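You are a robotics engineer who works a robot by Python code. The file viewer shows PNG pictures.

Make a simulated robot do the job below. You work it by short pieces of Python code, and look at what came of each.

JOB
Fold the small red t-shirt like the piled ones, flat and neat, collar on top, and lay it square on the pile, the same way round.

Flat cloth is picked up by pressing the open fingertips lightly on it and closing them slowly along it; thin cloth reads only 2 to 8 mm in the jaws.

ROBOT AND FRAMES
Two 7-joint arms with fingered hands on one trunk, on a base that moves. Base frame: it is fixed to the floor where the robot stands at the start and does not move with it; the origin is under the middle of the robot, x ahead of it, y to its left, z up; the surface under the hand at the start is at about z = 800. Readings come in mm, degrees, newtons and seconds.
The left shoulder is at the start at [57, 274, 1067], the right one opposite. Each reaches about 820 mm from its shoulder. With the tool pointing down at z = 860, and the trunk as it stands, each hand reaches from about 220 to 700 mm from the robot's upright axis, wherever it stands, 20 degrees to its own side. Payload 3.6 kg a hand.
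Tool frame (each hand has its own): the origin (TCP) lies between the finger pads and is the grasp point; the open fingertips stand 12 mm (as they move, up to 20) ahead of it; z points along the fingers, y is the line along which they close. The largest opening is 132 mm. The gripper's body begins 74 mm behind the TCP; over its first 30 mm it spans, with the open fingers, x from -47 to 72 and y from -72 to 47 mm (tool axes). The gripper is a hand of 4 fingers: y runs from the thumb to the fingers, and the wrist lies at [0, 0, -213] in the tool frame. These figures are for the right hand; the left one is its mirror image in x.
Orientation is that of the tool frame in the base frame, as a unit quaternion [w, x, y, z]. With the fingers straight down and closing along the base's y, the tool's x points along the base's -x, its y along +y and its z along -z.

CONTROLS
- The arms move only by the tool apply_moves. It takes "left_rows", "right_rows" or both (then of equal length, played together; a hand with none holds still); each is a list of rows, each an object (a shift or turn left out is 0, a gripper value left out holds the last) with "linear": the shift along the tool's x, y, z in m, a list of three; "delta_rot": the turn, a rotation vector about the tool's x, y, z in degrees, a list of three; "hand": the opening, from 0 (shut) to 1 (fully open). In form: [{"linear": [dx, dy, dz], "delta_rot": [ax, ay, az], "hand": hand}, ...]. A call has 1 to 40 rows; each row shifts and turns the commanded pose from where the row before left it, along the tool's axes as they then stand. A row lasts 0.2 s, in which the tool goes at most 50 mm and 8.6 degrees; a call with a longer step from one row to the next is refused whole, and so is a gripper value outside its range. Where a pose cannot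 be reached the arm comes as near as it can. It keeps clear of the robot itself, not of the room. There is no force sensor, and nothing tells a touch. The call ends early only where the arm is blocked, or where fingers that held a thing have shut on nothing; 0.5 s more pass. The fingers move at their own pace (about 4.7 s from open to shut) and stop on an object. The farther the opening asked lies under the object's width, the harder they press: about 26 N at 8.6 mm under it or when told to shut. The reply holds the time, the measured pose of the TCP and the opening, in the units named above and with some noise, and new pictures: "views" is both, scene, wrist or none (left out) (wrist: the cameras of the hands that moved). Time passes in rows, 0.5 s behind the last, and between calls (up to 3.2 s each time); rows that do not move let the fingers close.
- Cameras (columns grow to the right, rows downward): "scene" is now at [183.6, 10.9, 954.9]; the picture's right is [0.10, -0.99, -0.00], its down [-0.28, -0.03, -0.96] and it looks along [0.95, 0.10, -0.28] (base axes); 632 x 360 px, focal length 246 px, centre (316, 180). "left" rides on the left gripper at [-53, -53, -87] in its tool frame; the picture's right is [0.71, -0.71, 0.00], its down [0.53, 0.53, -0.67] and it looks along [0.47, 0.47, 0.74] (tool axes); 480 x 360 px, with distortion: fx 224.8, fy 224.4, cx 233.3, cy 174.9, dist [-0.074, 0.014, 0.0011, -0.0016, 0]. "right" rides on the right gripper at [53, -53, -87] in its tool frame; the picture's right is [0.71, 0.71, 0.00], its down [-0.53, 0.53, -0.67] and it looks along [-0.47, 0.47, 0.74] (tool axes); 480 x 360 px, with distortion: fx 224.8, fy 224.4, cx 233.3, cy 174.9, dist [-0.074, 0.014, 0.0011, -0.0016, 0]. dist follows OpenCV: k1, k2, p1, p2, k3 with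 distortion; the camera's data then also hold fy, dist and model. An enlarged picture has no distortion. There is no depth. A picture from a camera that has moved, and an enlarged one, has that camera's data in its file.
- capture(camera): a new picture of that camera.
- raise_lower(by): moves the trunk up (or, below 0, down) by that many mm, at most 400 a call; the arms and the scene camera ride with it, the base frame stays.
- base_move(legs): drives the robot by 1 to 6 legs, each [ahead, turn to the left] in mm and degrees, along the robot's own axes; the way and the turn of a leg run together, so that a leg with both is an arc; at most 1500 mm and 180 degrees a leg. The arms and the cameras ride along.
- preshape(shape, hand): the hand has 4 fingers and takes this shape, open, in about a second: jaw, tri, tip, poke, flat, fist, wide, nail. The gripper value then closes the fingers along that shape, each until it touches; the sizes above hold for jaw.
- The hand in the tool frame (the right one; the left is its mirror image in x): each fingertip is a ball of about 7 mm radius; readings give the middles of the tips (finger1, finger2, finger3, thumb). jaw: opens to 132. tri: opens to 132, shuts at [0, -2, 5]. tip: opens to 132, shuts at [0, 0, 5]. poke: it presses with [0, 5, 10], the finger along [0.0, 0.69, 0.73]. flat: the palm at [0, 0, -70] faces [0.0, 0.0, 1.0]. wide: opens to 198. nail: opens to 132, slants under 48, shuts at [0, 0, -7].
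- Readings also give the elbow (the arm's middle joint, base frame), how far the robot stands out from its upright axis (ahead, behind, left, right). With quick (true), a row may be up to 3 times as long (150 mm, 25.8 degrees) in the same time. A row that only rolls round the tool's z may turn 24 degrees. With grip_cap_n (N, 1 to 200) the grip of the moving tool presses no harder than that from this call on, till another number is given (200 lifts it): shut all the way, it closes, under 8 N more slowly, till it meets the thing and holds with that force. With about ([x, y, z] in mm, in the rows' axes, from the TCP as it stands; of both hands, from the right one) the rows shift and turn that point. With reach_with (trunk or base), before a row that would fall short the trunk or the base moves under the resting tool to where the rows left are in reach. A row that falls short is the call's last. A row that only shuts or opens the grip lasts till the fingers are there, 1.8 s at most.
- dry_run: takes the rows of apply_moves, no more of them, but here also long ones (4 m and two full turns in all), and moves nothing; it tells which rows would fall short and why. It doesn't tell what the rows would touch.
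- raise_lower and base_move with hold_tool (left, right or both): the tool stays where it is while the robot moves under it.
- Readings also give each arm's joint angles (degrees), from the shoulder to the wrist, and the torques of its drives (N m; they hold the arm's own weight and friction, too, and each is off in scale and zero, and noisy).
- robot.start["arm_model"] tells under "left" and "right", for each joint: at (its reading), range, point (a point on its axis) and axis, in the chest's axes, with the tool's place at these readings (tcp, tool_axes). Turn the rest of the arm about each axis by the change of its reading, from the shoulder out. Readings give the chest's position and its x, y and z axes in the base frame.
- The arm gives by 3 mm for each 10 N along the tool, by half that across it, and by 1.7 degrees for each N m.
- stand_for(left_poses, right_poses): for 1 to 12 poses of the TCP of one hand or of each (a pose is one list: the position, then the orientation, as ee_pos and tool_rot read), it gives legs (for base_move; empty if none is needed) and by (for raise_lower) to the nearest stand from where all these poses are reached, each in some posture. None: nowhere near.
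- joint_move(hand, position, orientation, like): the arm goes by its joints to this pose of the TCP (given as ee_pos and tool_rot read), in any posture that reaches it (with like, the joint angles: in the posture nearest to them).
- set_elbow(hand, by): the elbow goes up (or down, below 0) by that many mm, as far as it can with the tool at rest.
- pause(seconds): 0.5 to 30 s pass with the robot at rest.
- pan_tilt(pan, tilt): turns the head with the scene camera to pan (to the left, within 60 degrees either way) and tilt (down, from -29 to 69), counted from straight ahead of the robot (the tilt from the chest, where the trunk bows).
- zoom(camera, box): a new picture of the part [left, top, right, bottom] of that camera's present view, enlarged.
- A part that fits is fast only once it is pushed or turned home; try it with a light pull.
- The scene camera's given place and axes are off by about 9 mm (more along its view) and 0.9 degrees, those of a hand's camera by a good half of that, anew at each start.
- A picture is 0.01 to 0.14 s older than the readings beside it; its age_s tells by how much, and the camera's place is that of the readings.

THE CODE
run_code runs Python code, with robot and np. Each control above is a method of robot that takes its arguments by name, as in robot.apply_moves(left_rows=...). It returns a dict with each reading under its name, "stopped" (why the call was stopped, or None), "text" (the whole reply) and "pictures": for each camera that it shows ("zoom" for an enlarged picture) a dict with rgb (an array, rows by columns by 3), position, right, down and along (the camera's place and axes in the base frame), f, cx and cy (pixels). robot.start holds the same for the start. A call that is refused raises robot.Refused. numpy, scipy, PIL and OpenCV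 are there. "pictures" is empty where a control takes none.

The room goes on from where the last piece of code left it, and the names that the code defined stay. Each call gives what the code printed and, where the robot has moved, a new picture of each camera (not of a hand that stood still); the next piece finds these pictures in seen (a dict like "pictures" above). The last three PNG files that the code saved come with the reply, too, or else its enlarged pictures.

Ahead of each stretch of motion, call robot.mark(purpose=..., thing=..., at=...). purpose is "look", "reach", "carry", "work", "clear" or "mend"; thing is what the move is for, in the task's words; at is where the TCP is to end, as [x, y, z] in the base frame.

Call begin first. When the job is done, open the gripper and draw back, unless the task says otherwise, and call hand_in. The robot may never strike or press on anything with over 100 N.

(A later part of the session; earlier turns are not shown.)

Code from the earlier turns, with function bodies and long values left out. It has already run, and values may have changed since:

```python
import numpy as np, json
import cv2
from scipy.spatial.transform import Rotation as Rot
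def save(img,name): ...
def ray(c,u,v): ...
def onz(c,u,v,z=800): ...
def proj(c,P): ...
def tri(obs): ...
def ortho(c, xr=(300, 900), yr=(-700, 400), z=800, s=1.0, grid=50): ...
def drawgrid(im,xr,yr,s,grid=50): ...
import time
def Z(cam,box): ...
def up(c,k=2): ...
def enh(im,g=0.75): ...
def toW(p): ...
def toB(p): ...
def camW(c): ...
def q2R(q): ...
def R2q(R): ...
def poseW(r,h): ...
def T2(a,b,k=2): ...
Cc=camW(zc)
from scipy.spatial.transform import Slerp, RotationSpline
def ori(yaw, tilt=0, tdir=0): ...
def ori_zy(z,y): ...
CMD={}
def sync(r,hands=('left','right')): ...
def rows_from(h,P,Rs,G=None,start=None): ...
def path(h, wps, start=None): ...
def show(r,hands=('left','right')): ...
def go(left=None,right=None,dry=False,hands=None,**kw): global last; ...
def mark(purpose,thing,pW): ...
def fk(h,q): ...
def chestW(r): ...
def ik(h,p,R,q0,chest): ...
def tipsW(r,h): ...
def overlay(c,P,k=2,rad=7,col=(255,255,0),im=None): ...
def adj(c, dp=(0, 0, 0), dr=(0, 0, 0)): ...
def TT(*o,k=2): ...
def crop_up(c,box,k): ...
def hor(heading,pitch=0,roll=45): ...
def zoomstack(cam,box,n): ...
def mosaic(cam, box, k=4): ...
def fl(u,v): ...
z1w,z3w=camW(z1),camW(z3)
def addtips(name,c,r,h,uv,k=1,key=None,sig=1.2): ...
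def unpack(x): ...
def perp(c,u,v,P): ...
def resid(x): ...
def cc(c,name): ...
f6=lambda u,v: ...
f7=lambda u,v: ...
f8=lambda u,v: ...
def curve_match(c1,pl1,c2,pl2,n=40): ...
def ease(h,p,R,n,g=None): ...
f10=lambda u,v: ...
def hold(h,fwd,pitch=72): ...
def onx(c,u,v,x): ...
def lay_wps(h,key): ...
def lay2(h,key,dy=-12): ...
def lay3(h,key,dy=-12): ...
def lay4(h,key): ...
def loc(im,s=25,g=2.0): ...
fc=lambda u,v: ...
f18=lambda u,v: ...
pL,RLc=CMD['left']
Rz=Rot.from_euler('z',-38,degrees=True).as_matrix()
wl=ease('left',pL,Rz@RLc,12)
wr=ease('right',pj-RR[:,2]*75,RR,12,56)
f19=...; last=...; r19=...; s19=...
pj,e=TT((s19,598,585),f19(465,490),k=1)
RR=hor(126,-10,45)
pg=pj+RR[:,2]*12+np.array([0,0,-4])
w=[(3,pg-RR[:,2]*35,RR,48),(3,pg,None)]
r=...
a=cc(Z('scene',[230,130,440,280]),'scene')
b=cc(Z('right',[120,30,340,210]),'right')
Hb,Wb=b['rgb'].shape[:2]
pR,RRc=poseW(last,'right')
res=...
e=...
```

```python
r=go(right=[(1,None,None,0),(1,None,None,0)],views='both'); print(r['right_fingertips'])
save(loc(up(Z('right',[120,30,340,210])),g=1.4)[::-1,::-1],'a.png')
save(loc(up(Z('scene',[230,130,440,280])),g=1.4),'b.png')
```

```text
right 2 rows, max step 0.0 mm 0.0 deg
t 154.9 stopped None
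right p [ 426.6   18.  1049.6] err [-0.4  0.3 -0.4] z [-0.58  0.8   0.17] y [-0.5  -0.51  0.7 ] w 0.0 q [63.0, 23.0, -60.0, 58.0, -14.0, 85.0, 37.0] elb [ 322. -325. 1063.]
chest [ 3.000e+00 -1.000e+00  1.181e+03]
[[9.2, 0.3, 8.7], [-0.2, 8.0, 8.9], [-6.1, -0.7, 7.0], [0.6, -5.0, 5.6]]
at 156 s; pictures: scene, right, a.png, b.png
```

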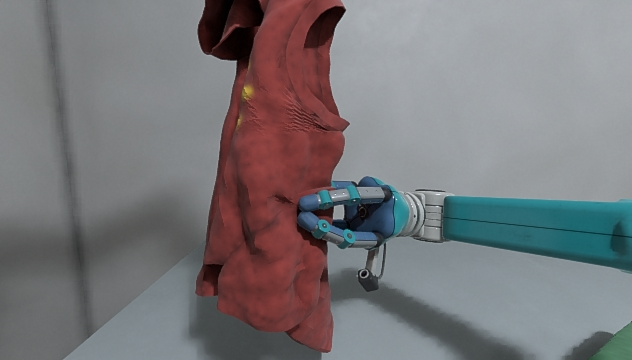

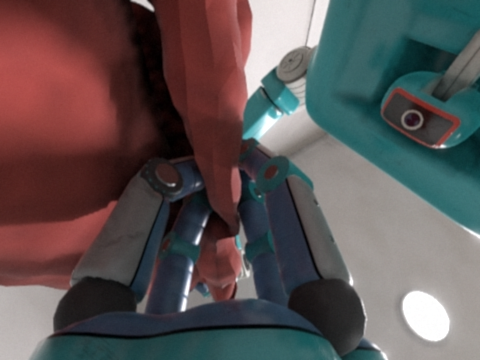

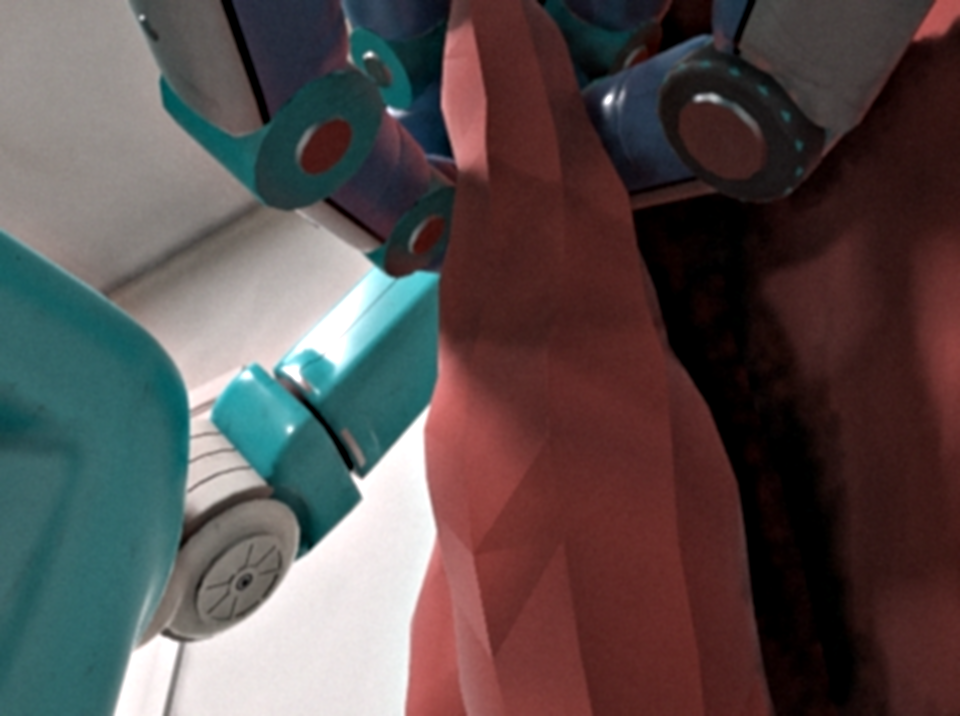

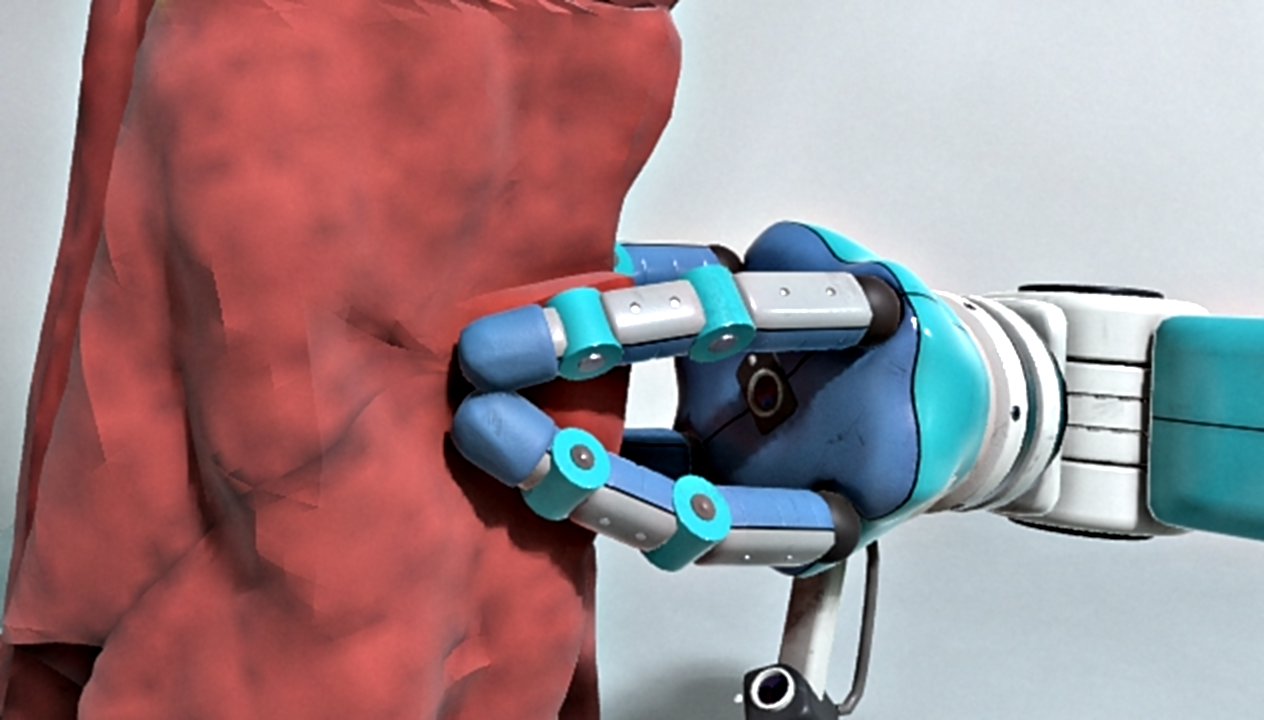

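```python
sync(last)
pL,RLc=CMD['left'];pR,RRc=CMD['right']
n=22; s=np.arange(1,n+1)/n; s=0.35*s+0.65*(3*s*s-2*s**3); s=np.clip(s,0,1)
m0=(pL+pR)/2; m1=np.array([520,0,1250.]); d0=pL-pR; L0=np.linalg.norm(d0); print(L0)
d1=np.array([0,1,0.04]); d1/=np.linalg.norm(d1); rv=np.cross(d0/L0,d1); ang=np.arccos(d0@d1/L0); rv=rv/np.linalg.norm(rv)*ang
D=np.array([Rot.from_rotvec(rv*t).apply(d0/L0)*(L0+(276-L0)*t) for t in s]); Mm=m0+s[:,None]*(m1-m0)
wl=(Mm+D/2,Slerp([0,1],Rot.from_matrix([RLc,hold('left',15,80)]))(s).as_matrix(),None)
wr=(Mm-D/2,Slerp([0,1],Rot.from_matrix([RRc,hold('right',15,80)]))(s).as_matrix(),None)
r=go(left=wl,right=wr,dry=True)
if 'every row is in reach' in r['text']:
    mark('work','red t-shirt: spread it by the shoulders',m1+[0,138,0])
    r=go(left=wl,right=wr,views='both'); print(r['left_joint torques'],r['right_joint torques'])
    M20=mosaic('scene',[100,0,540,350],2.8); save(enh(M20['rgb']),'a.png')
```

```text
272.71886623407636
left 22 rows, max step 7.9 mm 2.3 deg
right 22 rows, max step 16.9 mm 6.0 deg
every row is in reach
left fingertips at the last pose, as now bent (base frame): [[720.0, 180.0, 1244.0], [717.0, 170.0, 1248.0], [728.0, 168.0, 1252.0], [728.0, 178.0, 1250.0]]
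right fingertips at the last pose, as now bent (base frame): [[666.0, -100.0, 1234.0], [669.0, -86.0, 1235.0], [678.0, -91.0, 1239.0], [676.0, -98.0, 1239.0]]
left 22 rows, max step 7.9 mm 2.3 deg
right 22 rows, max step 16.9 mm 6.0 deg
t 164.2 stopped None
left p [ 520.2  138.  1255.7] err [0.2 0.1 0.2] z [ 0.25 -0.17 -0.95] y [-0.72 -0.69 -0.06] w 0.0 q [124.0, 53.0, -91.0, 78.0, -60.0, 82.0, 94.0] elb [ 268.  379. 1397.]
right p [ 520.2 -137.2 1243.5] err [ 0.2  0.7 -1. ] z [ 0.25  0.18 -0.95] y [-0.72  0.69 -0.06] w 0.0 q [122.0, 53.0, -89.0, 80.0, -62.0, 82.0, 96.0] elb [ 273. -384. 1388.]
chest [ 4.00e+00 -1.00e+00  1.18e+03]
[13.83, 2.97, 3.08, -3.29, -0.3, -0.1, 0.09] [11.89, 4.76, 3.9, -1.81, -0.22, -0.26, 0.0]
at 165 s; pictures: scene, right, left, a.png
```

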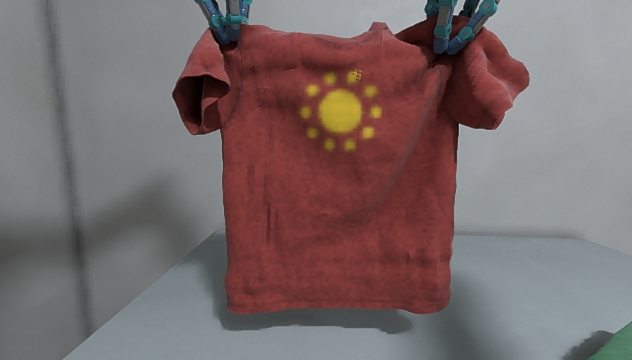

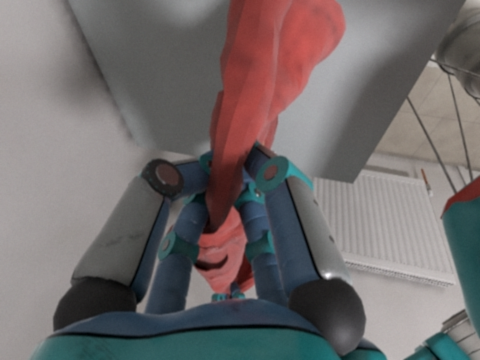

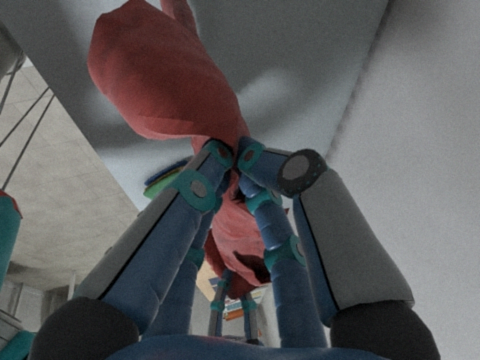

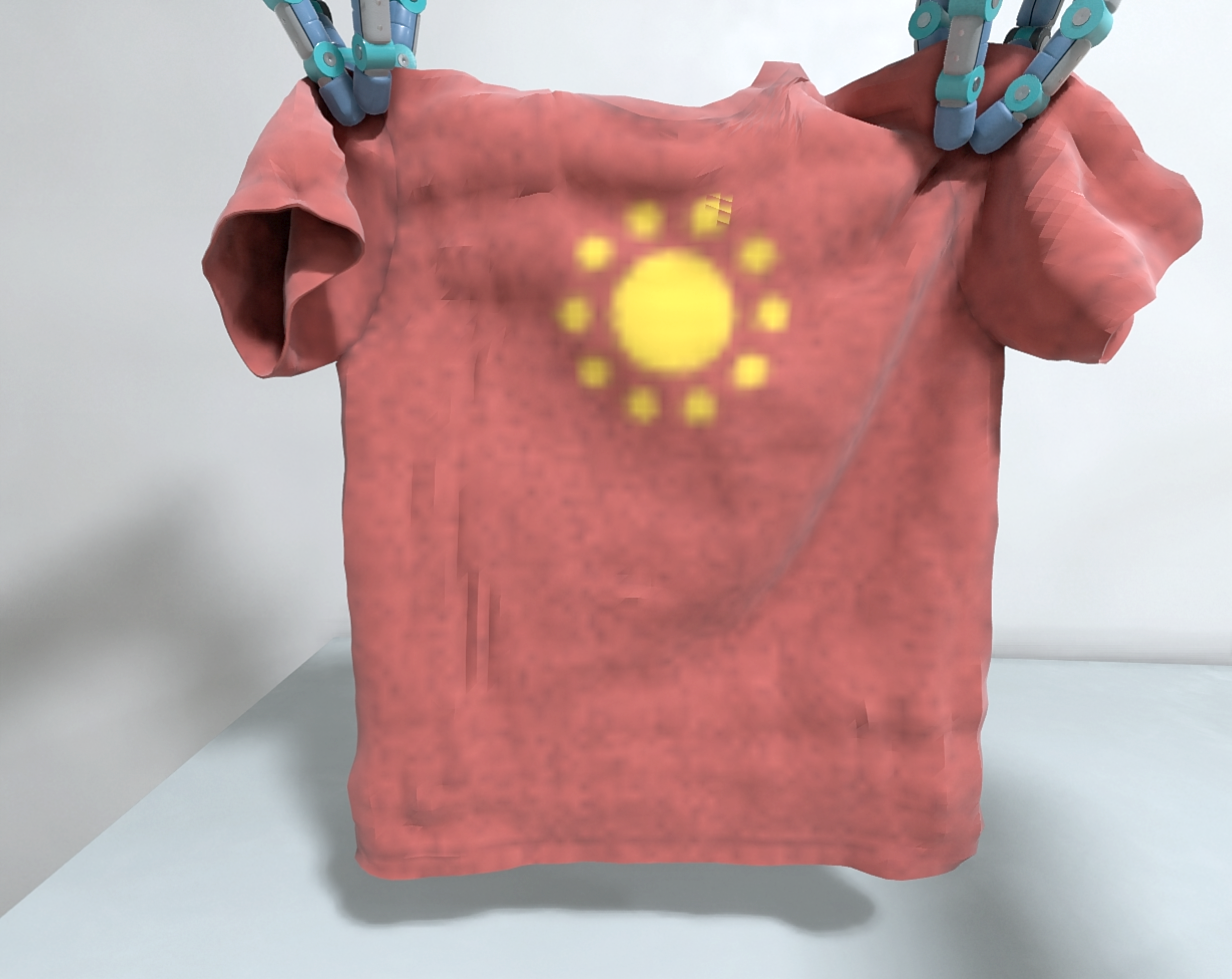

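```python
def hold2(h,fwd,pitch,yaw):
    R=hor(-90,pitch,135) if h=='left' else hor(90,pitch,45)
    R=Rot.from_euler('z',-yaw if h=='left' else yaw,degrees=True).as_matrix()@R
    return Rot.from_euler('y',-fwd,degrees=True).as_matrix()@R
wl=[(7,[540,147,1250],hold2('left',18,92,45))]; wr=[(7,[540,-147,1238],hold2('right',18,88,10))]
r=go(left=wl,right=wr,dry=True)
if 'every row is in reach' in r['text']:
    r=go(left=wl,right=wr,views='both'); print(r['left_joint torques'],r['right_joint torques'],r['left_fingertips'],r['right_fingertips'])
    M21=mosaic('scene',[120,0,540,200],3); save(enh(M21['rgb']),'a.png')
```

```text
left 7 rows, max step 3.2 mm 6.7 deg
right 7 rows, max step 3.3 mm 1.9 deg
every row is in reach
left fingertips at the last pose, as now bent (base frame): [[747.0, 188.0, 1241.0], [738.0, 183.0, 1241.0], [744.0, 173.0, 1243.0], [750.0, 181.0, 1246.0]]
right fingertips at the last pose, as now bent (base frame): [[685.0, -115.0, 1228.0], [686.0, -101.0, 1227.0], [696.0, -103.0, 1233.0], [693.0, -110.0, 1234.0]]
left 7 rows, max step 3.2 mm 6.7 deg
right 7 rows, max step 3.3 mm 1.9 deg
t 166.9 stopped None
left p [ 539.9  146.3 1250.7] err [-0.1 -0.7  0.7] z [ 0.34  0.03 -0.94] y [-0.94  0.01 -0.34] w 0.0 q [124.0, 48.0, -90.0, 76.0, -71.0, 88.0, 52.0] elb [ 280.  354. 1395.]
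right p [ 540.3 -145.6 1237.5] err [ 0.3  1.4 -0.5] z [ 0.3   0.04 -0.95] y [-0.79  0.57 -0.23] w 0.0 q [122.0, 49.0, -91.0, 77.0, -68.0, 85.0, 86.0] elb [ 281. -362. 1390.]
chest [   3.   -0. 1180.]
[14.5, 4.29, 2.0, -3.61, -0.87, 0.51, 0.04] [11.88, 6.92, 2.97, -2.28, -0.67, 0.58, -0.03] [[-5.5, -1.4, 9.5], [-0.1, 7.4, 6.6], [8.6, -0.2, 7.2], [0.0, -6.6, 6.8]] [[10.1, -0.1, 8.2], [-0.5, 8.7, 8.9], [-6.3, -0.5, 5.6], [0.9, -3.2, 5.3]]
at 168 s; pictures: scene, right, left, a.png
```

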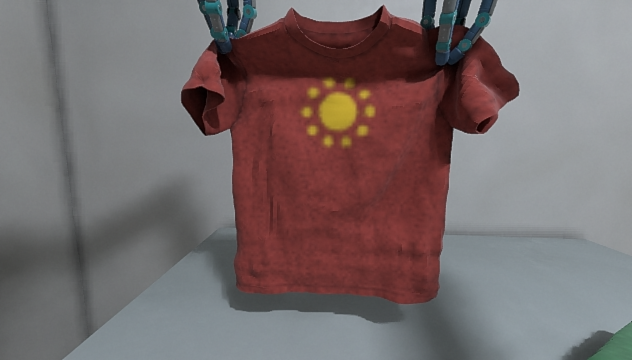

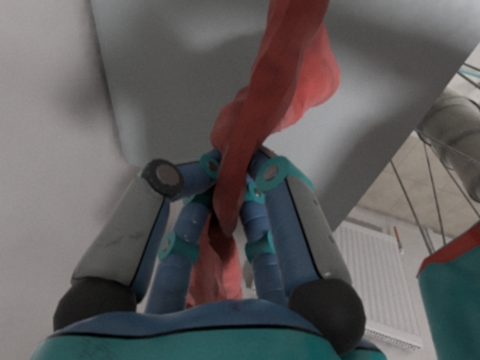

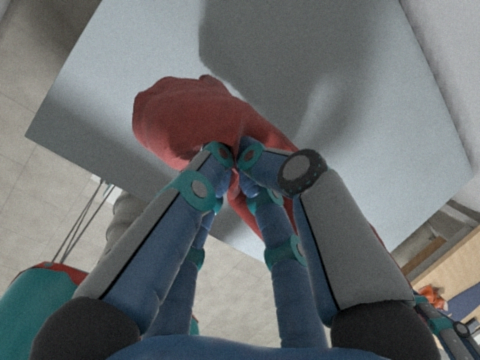

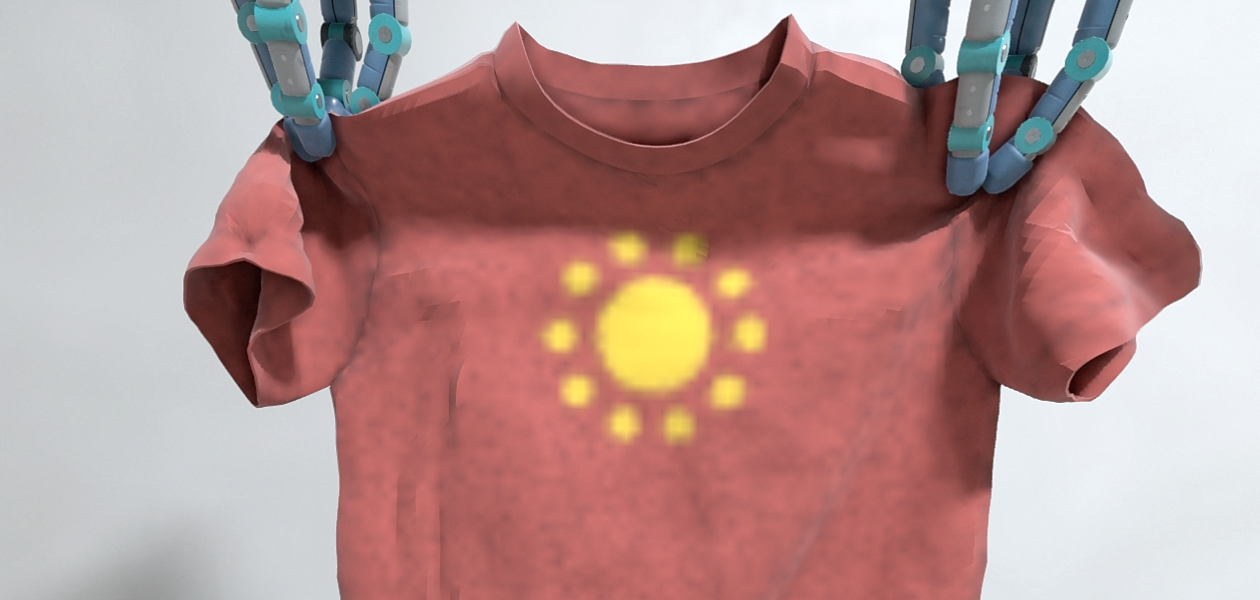

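```python
def lay5(h,key):
    out=[]
    for n,x,z,al,fw,dy,dzr in key:
        a=np.radians(al)
        p=np.array([x,145.+dy,z]) if h=='left' else np.array([x+10*np.sin(a),-145.+dy,z-10*np.cos(a)+dzr])
        out.append((n,p,hold2(h,fw,92,32) if h=='left' else hold2(h,fw,92,12)))
    return out
keyA=[(3,570,1248,0,23,0,0),(6,695,1238,0,44,0,0),(5,748,1220,0,55,0,0),(4,746,1182,0,54,0,0),(3,703,1152,3,49,0,0),(4,615,1095,7,38,0,0),(5,495,1010,16,24,8,0),(4,425,948,26,20,28,5)]
keyB=[(3,378,905,42,20,40,15),(3,354,875,52,19,24,22),(3,328,848,66,17,-10,22),(3,310,833,80,16,-18,12),(3,296,828,90,15,0,0)]
r=go(left=lay5('left',keyA),right=lay5('right',keyA),dry=True)
ok='every row is in reach' in r['text']
if ok:
    mark('work','red t-shirt: lay it flat, front down',[296,145,828])
    r=go(left=lay5('left',keyA),right=lay5('right',keyA),views='wrist')
    r=robot.pan_tilt(pan=0,tilt=48); last=r
    M22=mosaic('scene',[40,0,560,220],2.4); save(enh(M22['rgb']),'a.png')
    r=go(left=lay5('left',keyB),right=lay5('right',keyB),dry=True)
```

```text
left 34 rows, max step 30.8 mm 4.6 deg
right 34 rows, max step 30.6 mm 3.5 deg
every row is in reach
left fingertips at the last pose, as now bent (base frame): [[639.0, 234.0, 938.0], [631.0, 228.0, 938.0], [639.0, 219.0, 942.0], [644.0, 228.0, 944.0]]
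right fingertips at the last pose, as now bent (base frame): [[582.0, -66.0, 935.0], [584.0, -54.0, 933.0], [592.0, -54.0, 939.0], [590.0, -61.0, 940.0]]
left 34 rows, max step 30.8 mm 4.6 deg
right 34 rows, max step 30.6 mm 3.5 deg
t 176.7 stopped None
left p [424.9 173.7 947.8] err [-0.1  0.7 -0.2] z [ 0.37  0.03 -0.93] y [-0.9  -0.23 -0.36] w 0.0 q [105.0, 53.0, -110.0, 126.0, -112.0, 60.0, 115.0] elb [ 307.  408. 1305.]
right p [ 428.3 -116.4  944.2] err [-1.1  0.6  0.2] z [ 0.35 -0.03 -0.94] y [-0.78  0.54 -0.31] w 0.0 q [107.0, 41.0, -108.0, 118.0, -106.0, 61.0, 137.0] elb [ 330. -350. 1304.]
chest [ 3.00e+00 -1.00e+00  1.18e+03]
left 15 rows, max step 25.3 mm 0.7 deg
right 15 rows, max step 22.2 mm 0.7 deg
every row is in reach
left fingertips at the last pose, as now bent (base frame): [[507.0, 230.0, 817.0], [498.0, 224.0, 818.0], [506.0, 215.0, 821.0], [512.0, 224.0, 823.0]]
right fingertips at the last pose, as now bent (base frame): [[455.0, -72.0, 819.0], [455.0, -58.0, 817.0], [465.0, -60.0, 822.0], [462.0, -66.0, 825.0]]
at 178 s; pictures: scene, right, left, a.png
```

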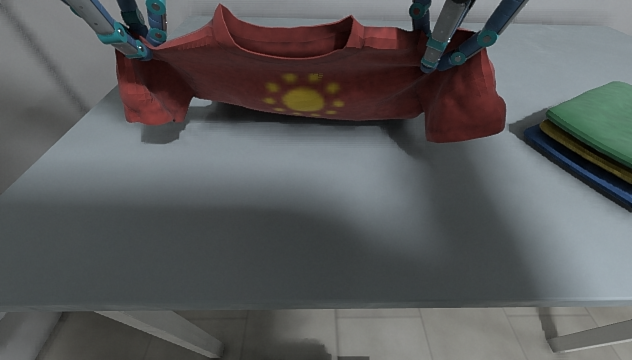

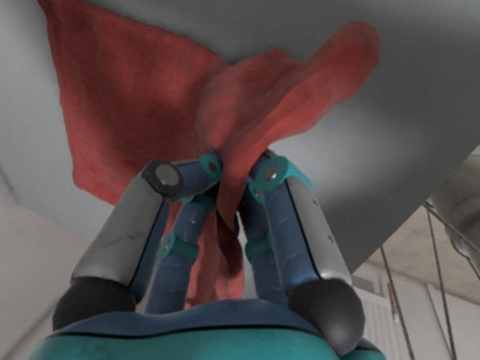

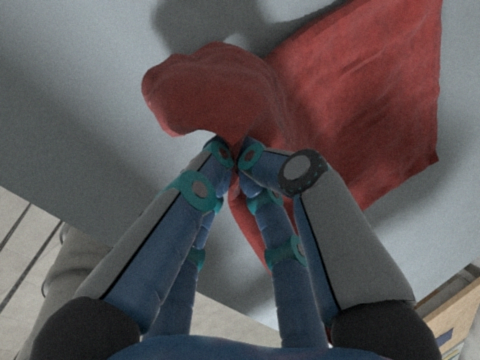

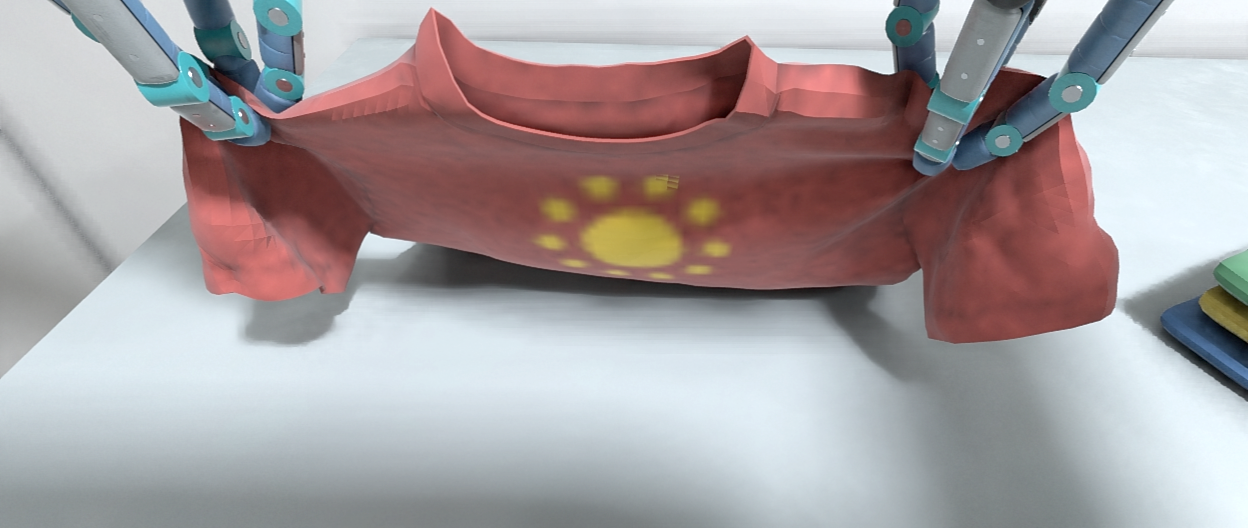

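```python
K=[(3,(385,186,903),(395,-102,925),20),(3,(355,160,868),(370,-124,922),19),(3,(328,112,842),(345,-167,912),18),(3,(312,115,833),(325,-172,872),17),(3,(302,132,829),(312,-157,842),16),(3,(296,145,828),(306,-145,828),15)]
wl=[(n,a,hold2('left',f,92,28)) for n,a,b,f in K]; wr=[(n,b,hold2('right',f,92,12)) for n,a,b,f in K]
PL=path('left',wl)[0];PR=path('right',wr)[0];print(np.linalg.norm(PL-PR,axis=1).round())
r=go(left=wl,right=wr,dry=True)
if 'every row is in reach' in r['text']:
    r=go(left=wl,right=wr,views='both')
    M23=mosaic('scene',[40,40,600,340],2.2); save(enh(M23['rgb']),'a.png')
    save(np.hstack([enh(up(r['pictures']['left'],1.5)),enh(up(r['pictures']['right'],1.5))]),'b.png')
```

```text
[289. 289. 289. 289. 289. 289. 289. 287. 288. 290. 290. 290. 290. 290.
 289. 290. 290. 290.]
left 18 rows, max step 24.5 mm 1.3 deg
right 18 rows, max step 20.1 mm 0.3 deg
every row is in reach
left fingertips at the last pose, as now bent (base frame): [[506.0, 230.0, 817.0], [498.0, 223.0, 818.0], [507.0, 215.0, 821.0], [512.0, 225.0, 823.0]]
right fingertips at the last pose, as now bent (base frame): [[455.0, -71.0, 819.0], [455.0, -58.0, 818.0], [465.0, -60.0, 822.0], [462.0, -66.0, 825.0]]
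left 18 rows, max step 24.5 mm 1.3 deg
right 18 rows, max step 20.1 mm 0.3 deg
t 182.4 stopped None
left p [296.4 145.1 827.6] err [ 0.4  0.1 -0.4] z [ 0.28  0.03 -0.96] y [-0.92 -0.29 -0.28] w 0.0 q [88.0, 36.0, -114.0, 134.0, -134.0, 71.0, 146.0] elb [ 346.  355. 1192.]
right p [ 305.2 -144.9  828.9] err [-0.8  0.1  0.9] z [ 0.27 -0.03 -0.96] y [-0.8   0.54 -0.24] w 0.0 q [85.0, 38.0, -110.0, 132.0, -132.0, 72.0, 157.0] elb [ 342. -369. 1182.]
chest [ 3.00e+00 -1.00e+00  1.18e+03]
at 183 s; pictures: scene, right, left, a.png, b.png
```

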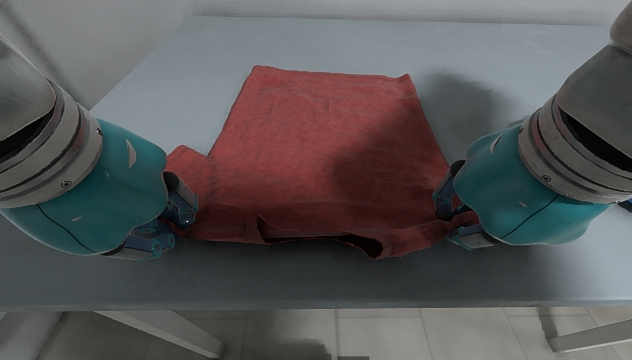

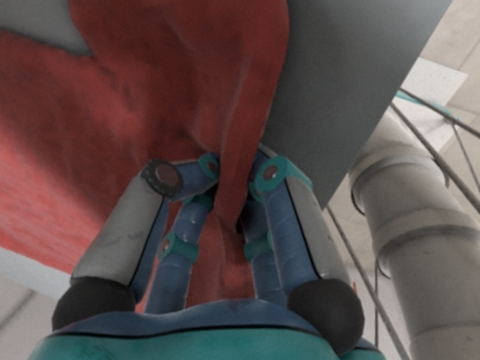

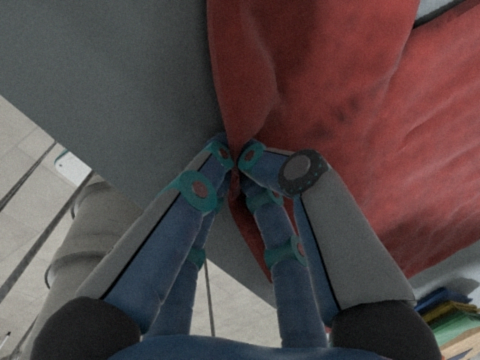

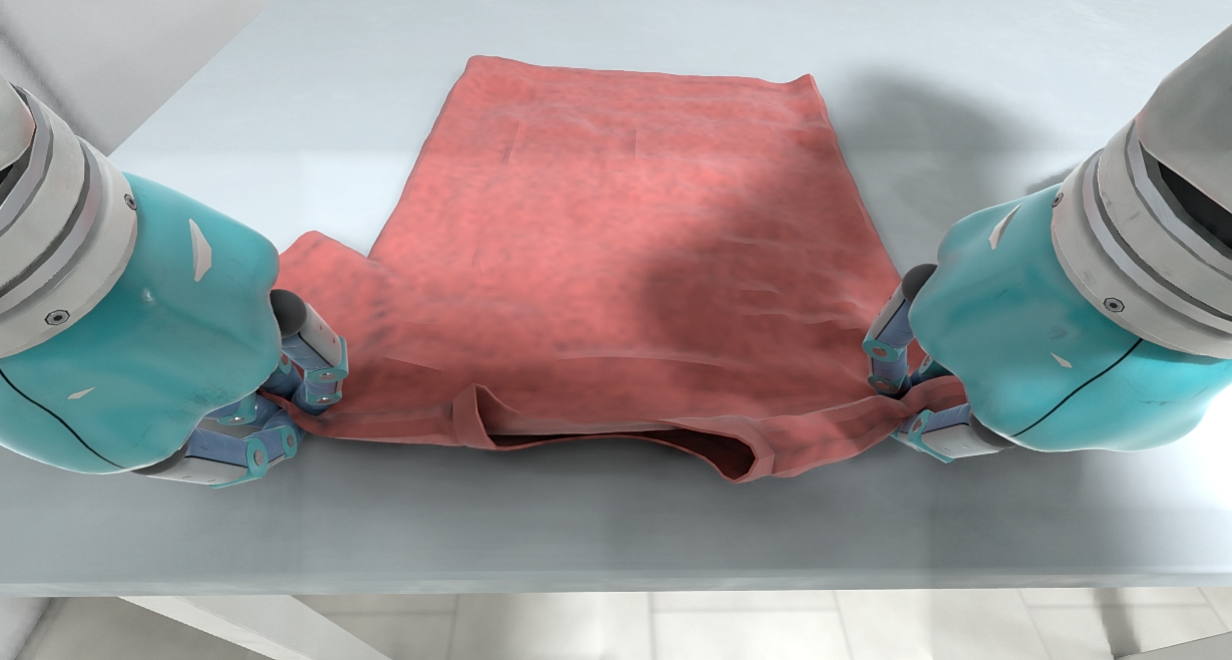

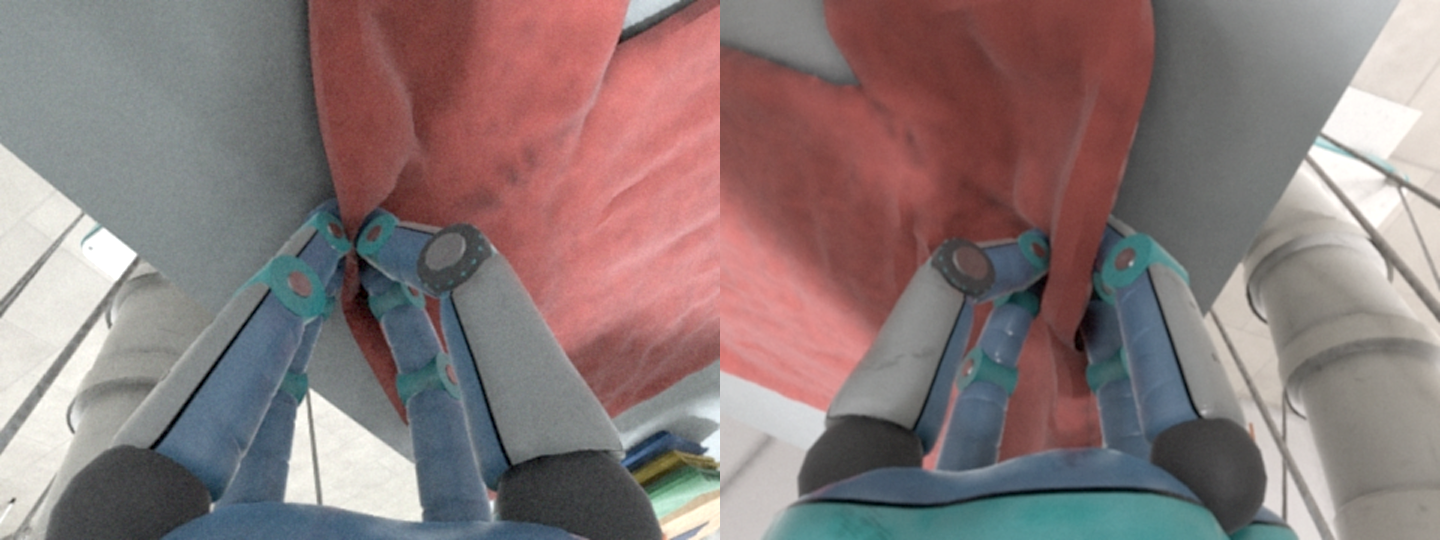

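```python
mark('clear','red t-shirt',[320,250,960])
wl=[(1,None,None,34),(3,[280,147,848],hold2('left',8,88,20),44),(3,[272,165,890],hold2('left',2,86,12)),(5,[320,250,960],hold2('left',0,88,0))]
wr=[(1,None,None,34),(3,[286,-147,848],hold2('right',8,88,8),44),(3,[272,-165,895],hold2('right',2,86,5)),(5,[320,-235,965],hold2('right',0,88,0))]
r=go(left=wl,right=wr,dry=True)
if 'every row is in reach' in r['text']:
    r=go(left=wl,right=wr,views='both'); sync(r)
    M24=mosaic('scene',[60,40,580,320],2.4); save(enh(M24['rgb']),'a.png')
    s24=cc(M24,'scene'); save(enh(ortho(s24,(200,720),(-300,300),810,1.8)),'b.png')
```

```text
left 12 rows, max step 31.2 mm 4.1 deg
right 12 rows, max step 28.1 mm 3.2 deg
every row is in reach
left fingertips at the last pose, as now bent (base frame): [[543.0, 328.0, 949.0], [540.0, 318.0, 953.0], [552.0, 315.0, 953.0], [551.0, 326.0, 953.0]]
right fingertips at the last pose, as now bent (base frame): [[449.0, -160.0, 957.0], [452.0, -147.0, 957.0], [462.0, -151.0, 958.0], [459.0, -157.0, 961.0]]
left 12 rows, max step 31.2 mm 4.1 deg
right 12 rows, max step 28.1 mm 3.2 deg
t 186.9 stopped None
left p [320.5 250.9 959.4] err [ 0.5  0.9 -0.6] z [ 0.   -0.03 -1.  ] y [-0.71 -0.7   0.02] w 43.2 q [102.0, 75.0, -107.0, 136.0, -88.0, 61.0, 122.0] elb [ 234.  503. 1303.]
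right p [ 319.6 -235.9  965.5] err [-0.4 -0.9  0.5] z [-0.    0.04 -1.  ] y [-0.71  0.71  0.03] w 44.0 q [100.0, 72.0, -103.0, 136.0, -87.0, 64.0, 124.0] elb [ 243. -497. 1298.]
chest [ 3.000e+00 -1.000e+00  1.181e+03]
at 187 s; pictures: scene, right, left, a.png, b.png
```

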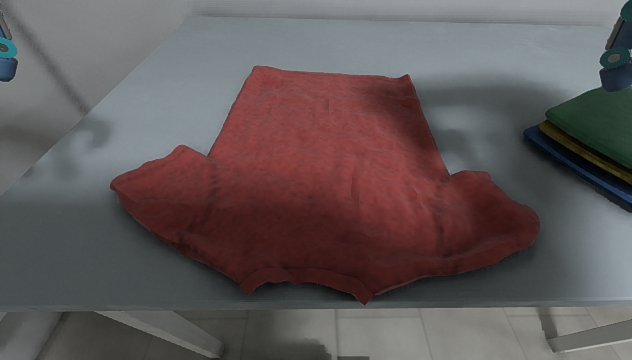

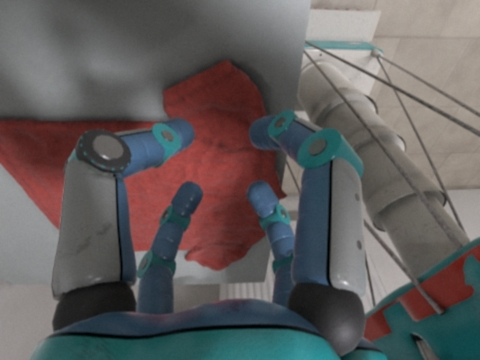

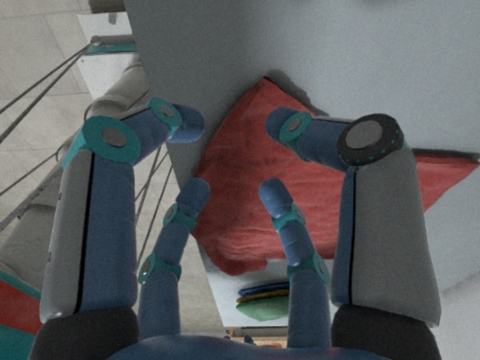

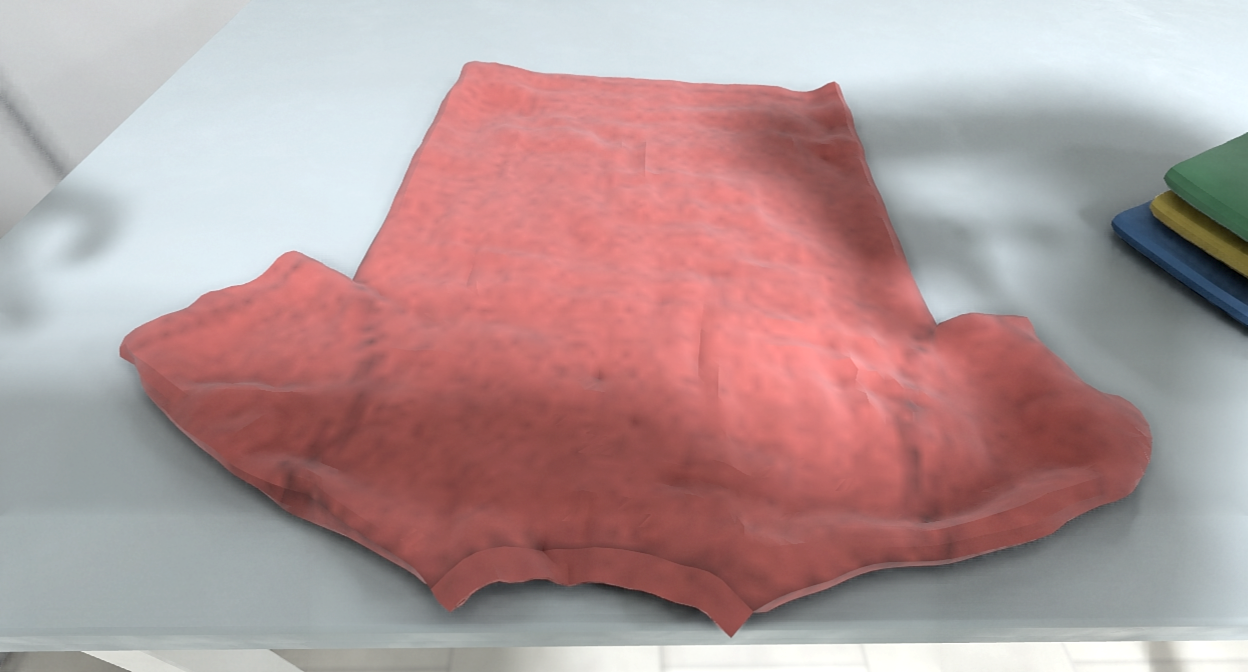

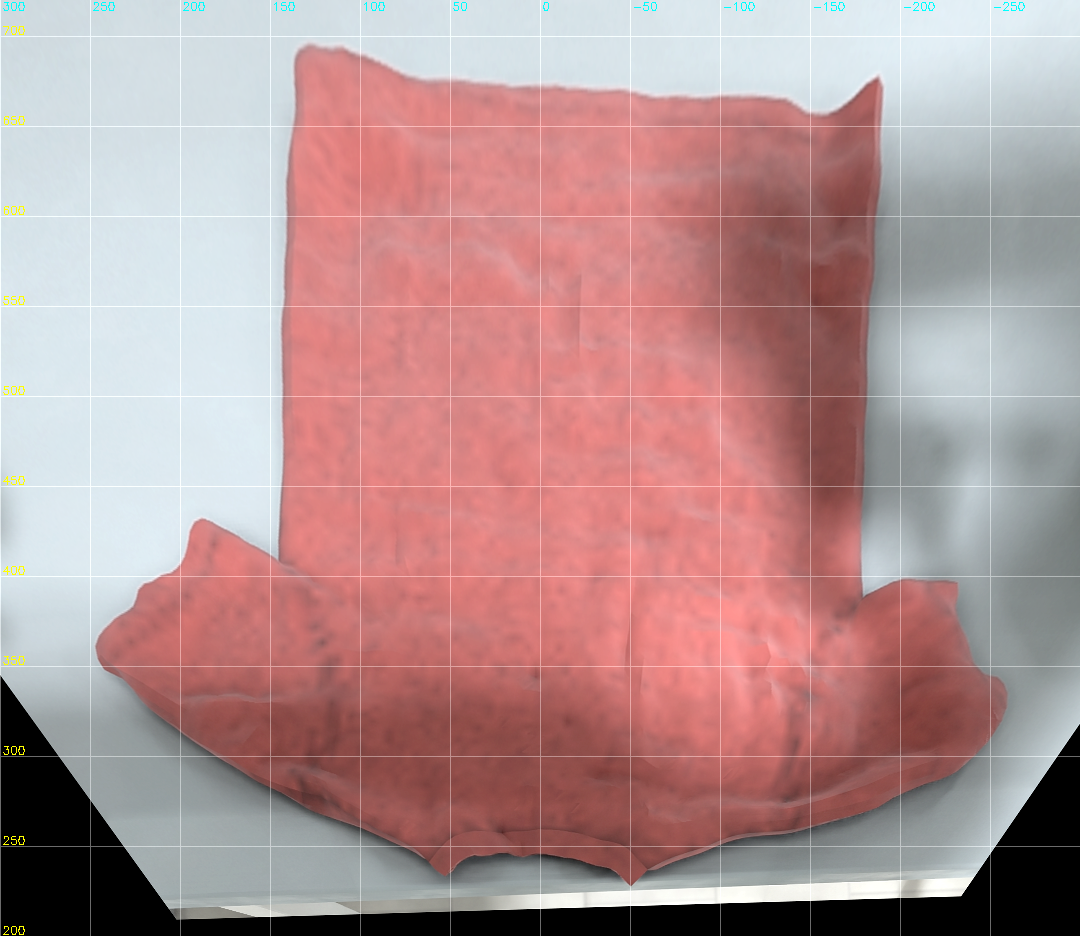

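```python
r24=last; R24=cc(seen['right'],'right'); L24=cc(seen['left'],'left')
save(np.hstack([enh(ortho(cc(Cc,'scene'),(280,620),(-640,-280),856,1.8,grid=20)),enh(ortho(cc(z1w,'scene'),(280,620),(-640,-280),856,1.8,grid=20))]),'a.png')
im=[]
for c in (L24,R24):
    i=enh(up(c,2))
    for x in (100,130,160,190):
        P=np.array([[x,y,790] for y in range(-200,201,10)],float)
        for (u,v),p in zip(proj(c,P),P):
            cv2.circle(i,(int(u*2),int(v*2)),3 if p[1]%50==0 else 1,{100:(255,0,0),130:(0,255,0),160:(0,0,255),190:(255,255,0)}[x],-1)
    im.append(i)
save(np.hstack([im[0][:,:500],im[1][:,460:]]),'b.png')
```

```text
at 187 s; pictures: a.png, b.png
```

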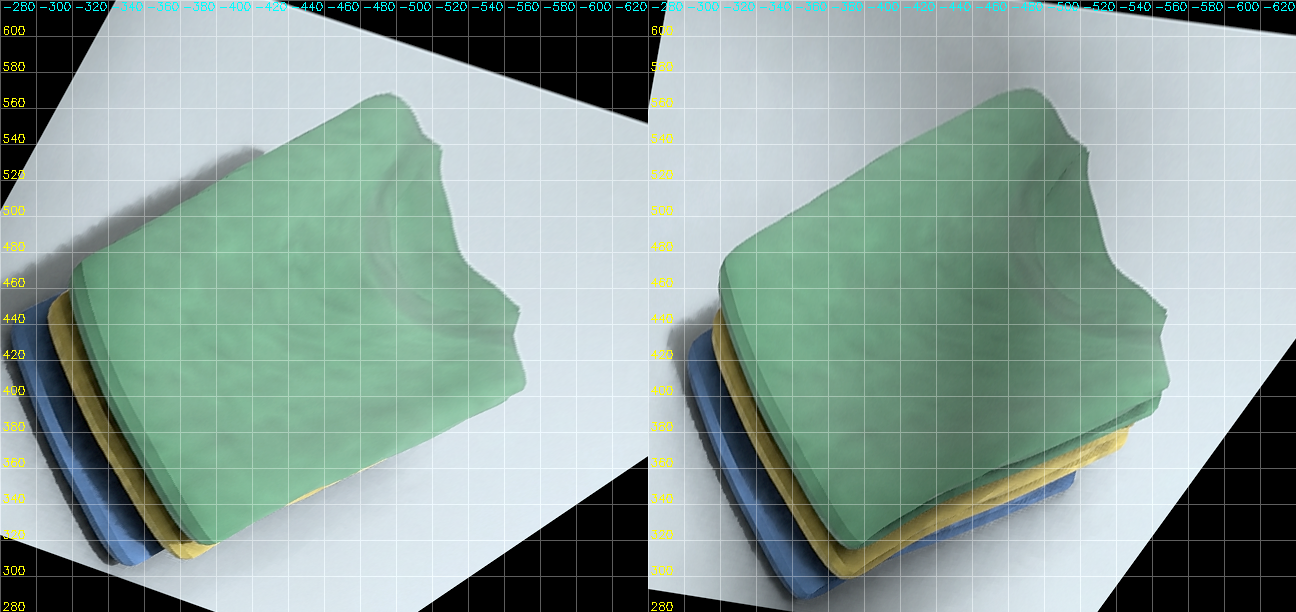

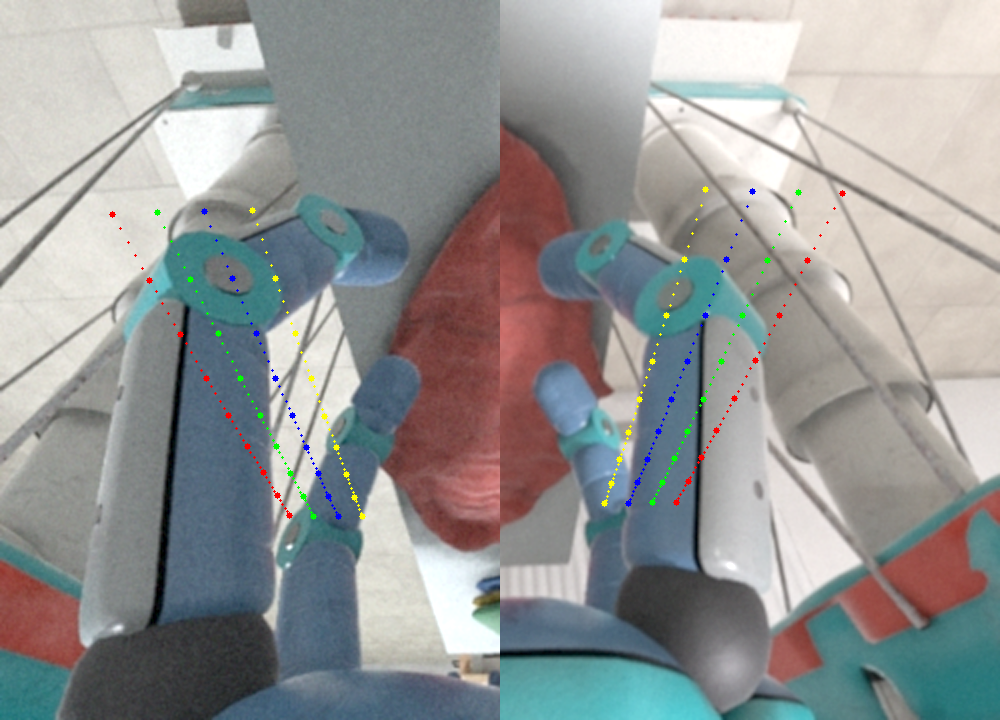

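```python
def eq(wps,b,hd):
    Rz=Rot.from_euler('z',-hd,degrees=True).as_matrix()
    return [(w[0],Rz@(np.array(w[1],float)-np.array([b[0],b[1],0])),Rz@w[2]) for w in wps]
def drytxt(left=None,right=None):
    args={}
    for h,w in (('left',left),('right',right)):
        if w is None: continue
        P,Rs,G=w if isinstance(w,tuple) else path(h,w); args[h+'_rows']=rows_from(h,P,Rs,None)
    t=robot.dry_run(**args)['text']
    return ' | '.join(l for l in t.split('\n') if 'fingertips' not in l)
def leftfold(ts=20,th=8):
    sl=[(3,(358,235,900),ori(135)),(1,(358,235,814),ori(135)),(2,(358,160,905),ori(135)),(2,(358,60,915),ori(135,ts/2,90)),(2,(358,-62,832),ori(135,ts,90)),(1,(358,-90,880),ori(135,ts,90))]
    hm=[(3,(610,128,900),ori(225,th,20)),(1,(620,128,814),ori(225,th,20)),(2,(620,100,855),ori(225,th,20)),(2,(620,60,860),ori(225,12,60)),(2,(620,12,830),ori(225,25,80)),(1,(620,-15,880),ori(225,25,80))]
    return sl,hm
def rightfold(ts=20,th=8):
    sl=[(3,(332,-245,900),ori(225)),(1,(332,-245,814),ori(225)),(2,(332,-180,905),ori(225)),(2,(332,-80,915),ori(225,ts/2,-90)),(2,(332,38,838),ori(225,ts,-90)),(1,(332,65,880),ori(225,ts,-90))]
    hm=[(3,(600,-176,900),ori(135,th,-20)),(1,(610,-176,814),ori(135,th,-20)),(2,(610,-150,855),ori(135,th,-20)),(2,(610,-110,860),ori(135,12,-60)),(2,(610,-62,830),ori(135,25,-80)),(1,(610,-35,880),ori(135,25,-80))]
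    return sl,hm
for bx,hd in ((40,22),(40,28),(25,28)):
  for ts in (0,20):
    sl,hm=leftfold(ts); print('L',bx,hd,ts,drytxt(left=eq(sl,(bx,0),hd),right=eq(hm,(bx,0),hd)))
for bx,hd in ((40,-25),(40,-32),(25,-32)):
  for ts in (0,20):
    sl,hm=rightfold(ts); print('R',bx,hd,ts,drytxt(right=eq(sl,(bx,0),hd),left=eq(hm,(bx,0),hd)))
```

```text
L 40 22 0 left hand would fall short: row 10, 11 (row 10: the arm would meet the robot's body; short by 57.0 mm and 0.0 degrees; no clear posture reaches the last pose from here; it does with the tool turned by [-29.0, -7.0, 0.0] degrees about the base axes; with reach_with the robot looks for a place from which the rows are in reach)
L 40 22 20 left hand would fall short: row 9, 10, 11 (row 9: the arm would meet the robot's body; short by 39.0 mm and 2.0 degrees; no clear posture reaches the last pose from here; with reach_with the robot looks for a place from which the rows are in reach)
L 40 28 0 left hand would fall short: row 9, 10, 11 (row 9: the arm would meet the robot's body; short by 19.0 mm and 0.0 degrees; no clear posture reaches the last pose from here; with reach_with the robot looks for a place from which the rows are in reach)
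L 40 28 20 left hand would fall short: row 9, 10, 11 (row 9: the arm would meet the robot's body; short by 68.0 mm and 5.0 degrees; no clear posture reaches the last pose from here; with reach_with the robot looks for a place from which the rows are in reach)
L 25 28 0 left hand would fall short: row 9, 10, 11 (row 9: the arm would meet the robot's body; short by 29.0 mm and 0.0 degrees; no clear posture reaches the last pose from here; with reach_with the robot looks for a place from which the rows are in reach)
L 25 28 20 left hand would fall short: row 9, 10, 11 (row 9: the arm would meet the robot's body; short by 76.0 mm and 5.0 degrees; no clear posture reaches the last pose from here; with reach_with the robot looks for a place from which the rows are in reach)
R 40 -25 0 right hand would fall short: row 10, 11 (row 10: the arm would meet the robot's body; short by 44.0 mm and 0.0 degrees; no clear posture reaches the last pose from here; it does with the tool turned by [26.0, -15.0, 0.0] degrees about the base axes; with reach_with the robot looks for a place from which the rows are in reach)
R 40 -25 20 right hand would fall short: row 9, 10, 11 (row 9: the arm would meet the robot's body; short by 37.0 mm and 2.0 degrees; no clear posture reaches the last pose from here; with reach_with the robot looks for a place from which the rows are in reach)
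R 40 -32 0 right hand would fall short: row 9, 10, 11 (row 9: the arm would meet the robot's body; short by 12.0 mm and 0.0 degrees; no clear posture reaches the last pose from here; it does with the tool turned by [28.0, -12.0, 0.0] degrees about the base axes; with reach_with the robot looks for a place from which the rows are in reach)
R 40 -32 20 right hand would fall short: row 9, 10, 11 (row 9: the arm would meet the robot's body; short by 62.0 mm and 5.0 degrees; no clear posture reaches the last pose from here; with reach_with the robot looks for a place from which the rows are in reach)
R 25 -32 0 right hand would fall short: row 9, 10, 11 (row 9: the arm would meet the robot's body; short by 25.0 mm and 0.0 degrees; no clear posture reaches the last pose from here; it does with the tool turned by [28.0, -12.0, 0.0] degrees about the base axes; with reach_with the robot looks for a place from which the rows are in reach)
R 25 -32 20 right hand would fall short: row 8, 9, 10, 11 (row 8: the arm would meet the robot's body; short by 9.0 mm and 1.0 degrees; no clear posture reaches the last pose from here; with reach_with the robot looks for a place from which the rows are in reach)
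at 187 s; pictures: scene
```

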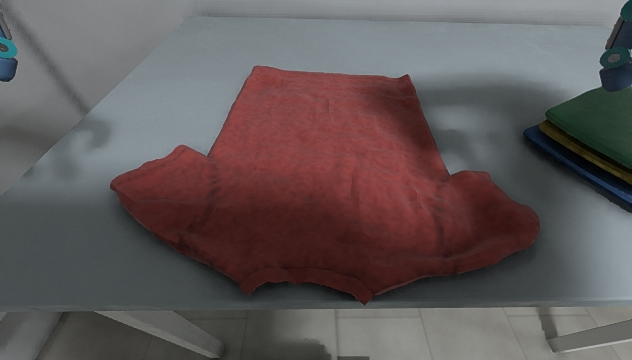

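```python
import re
t0=time.time()
def probe(x,R,z=830,ys=None):
    ys=list(range(100,-261,-20)) if ys is None else ys
    w=[(1,(max(x,330),200,z+40),R)]+[(1,(x,y,z),R) for y in ys]
    t=drytxt(left=w); m=re.search(r'\(row (\d+): ([^;]*)',t)
    return 'all' if m is None else (ys[int(m.group(1))-3] if int(m.group(1))>2 else None, m.group(2)[:28])
for nm,R in (('vert',ori(120)),('pt -y20',ori(120,20,-90)),('pt +y15',ori(120,15,90)),('pt -x20',ori(120,20,180))):
    print(nm,[(x,probe(x,R)) for x in (230,260,290,320,350,400,450)])
print(time.time()-t0)
```

```text
vert [(230, (-100, 'the arm would meet the robot')), (260, (-120, 'the arm would meet the robot')), (290, (-120, 'the arm would meet the robot')), (320, (-120, 'the arm would meet the robot')), (350, (-120, 'the arm would meet the robot')), (400, (-100, 'the arm would meet the robot')), (450, (-80, 'the arm would meet the robot'))]
pt -y20 [(230, (-180, 'the arm would meet the robot')), (260, (-180, 'the arm would meet the robot')), (290, (-200, 'the arm would meet the robot')), (320, (-180, 'the arm would meet the robot')), (350, (-180, 'the arm would meet the robot')), (400, (-180, 'the arm would meet the robot')), (450, (-160, 'the arm would meet the robot'))]
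pt +y15 [(230, (-60, 'the arm would meet the robot')), (260, (-60, 'the arm would meet the robot')), (290, (-80, 'the arm would meet the robot')), (320, (-80, 'the arm would meet the robot')), (350, (-60, 'the arm would meet the robot')), (400, (-40, 'the arm would meet the robot')), (450, (-20, 'the arm would meet the robot'))]
pt -x20 [(230, (-120, 'the arm would meet the robot')), (260, (-120, 'the arm would meet the robot')), (290, (-120, 'the arm would meet the robot')), (320, (-100, 'the arm would meet the robot')), (350, (-100, 'the arm would meet the robot')), (400, (-80, 'the arm would meet the robot')), (450, (-20, 'the arm would meet the robot'))]
11.754060745239258
at 187 s; pictures: scene
```

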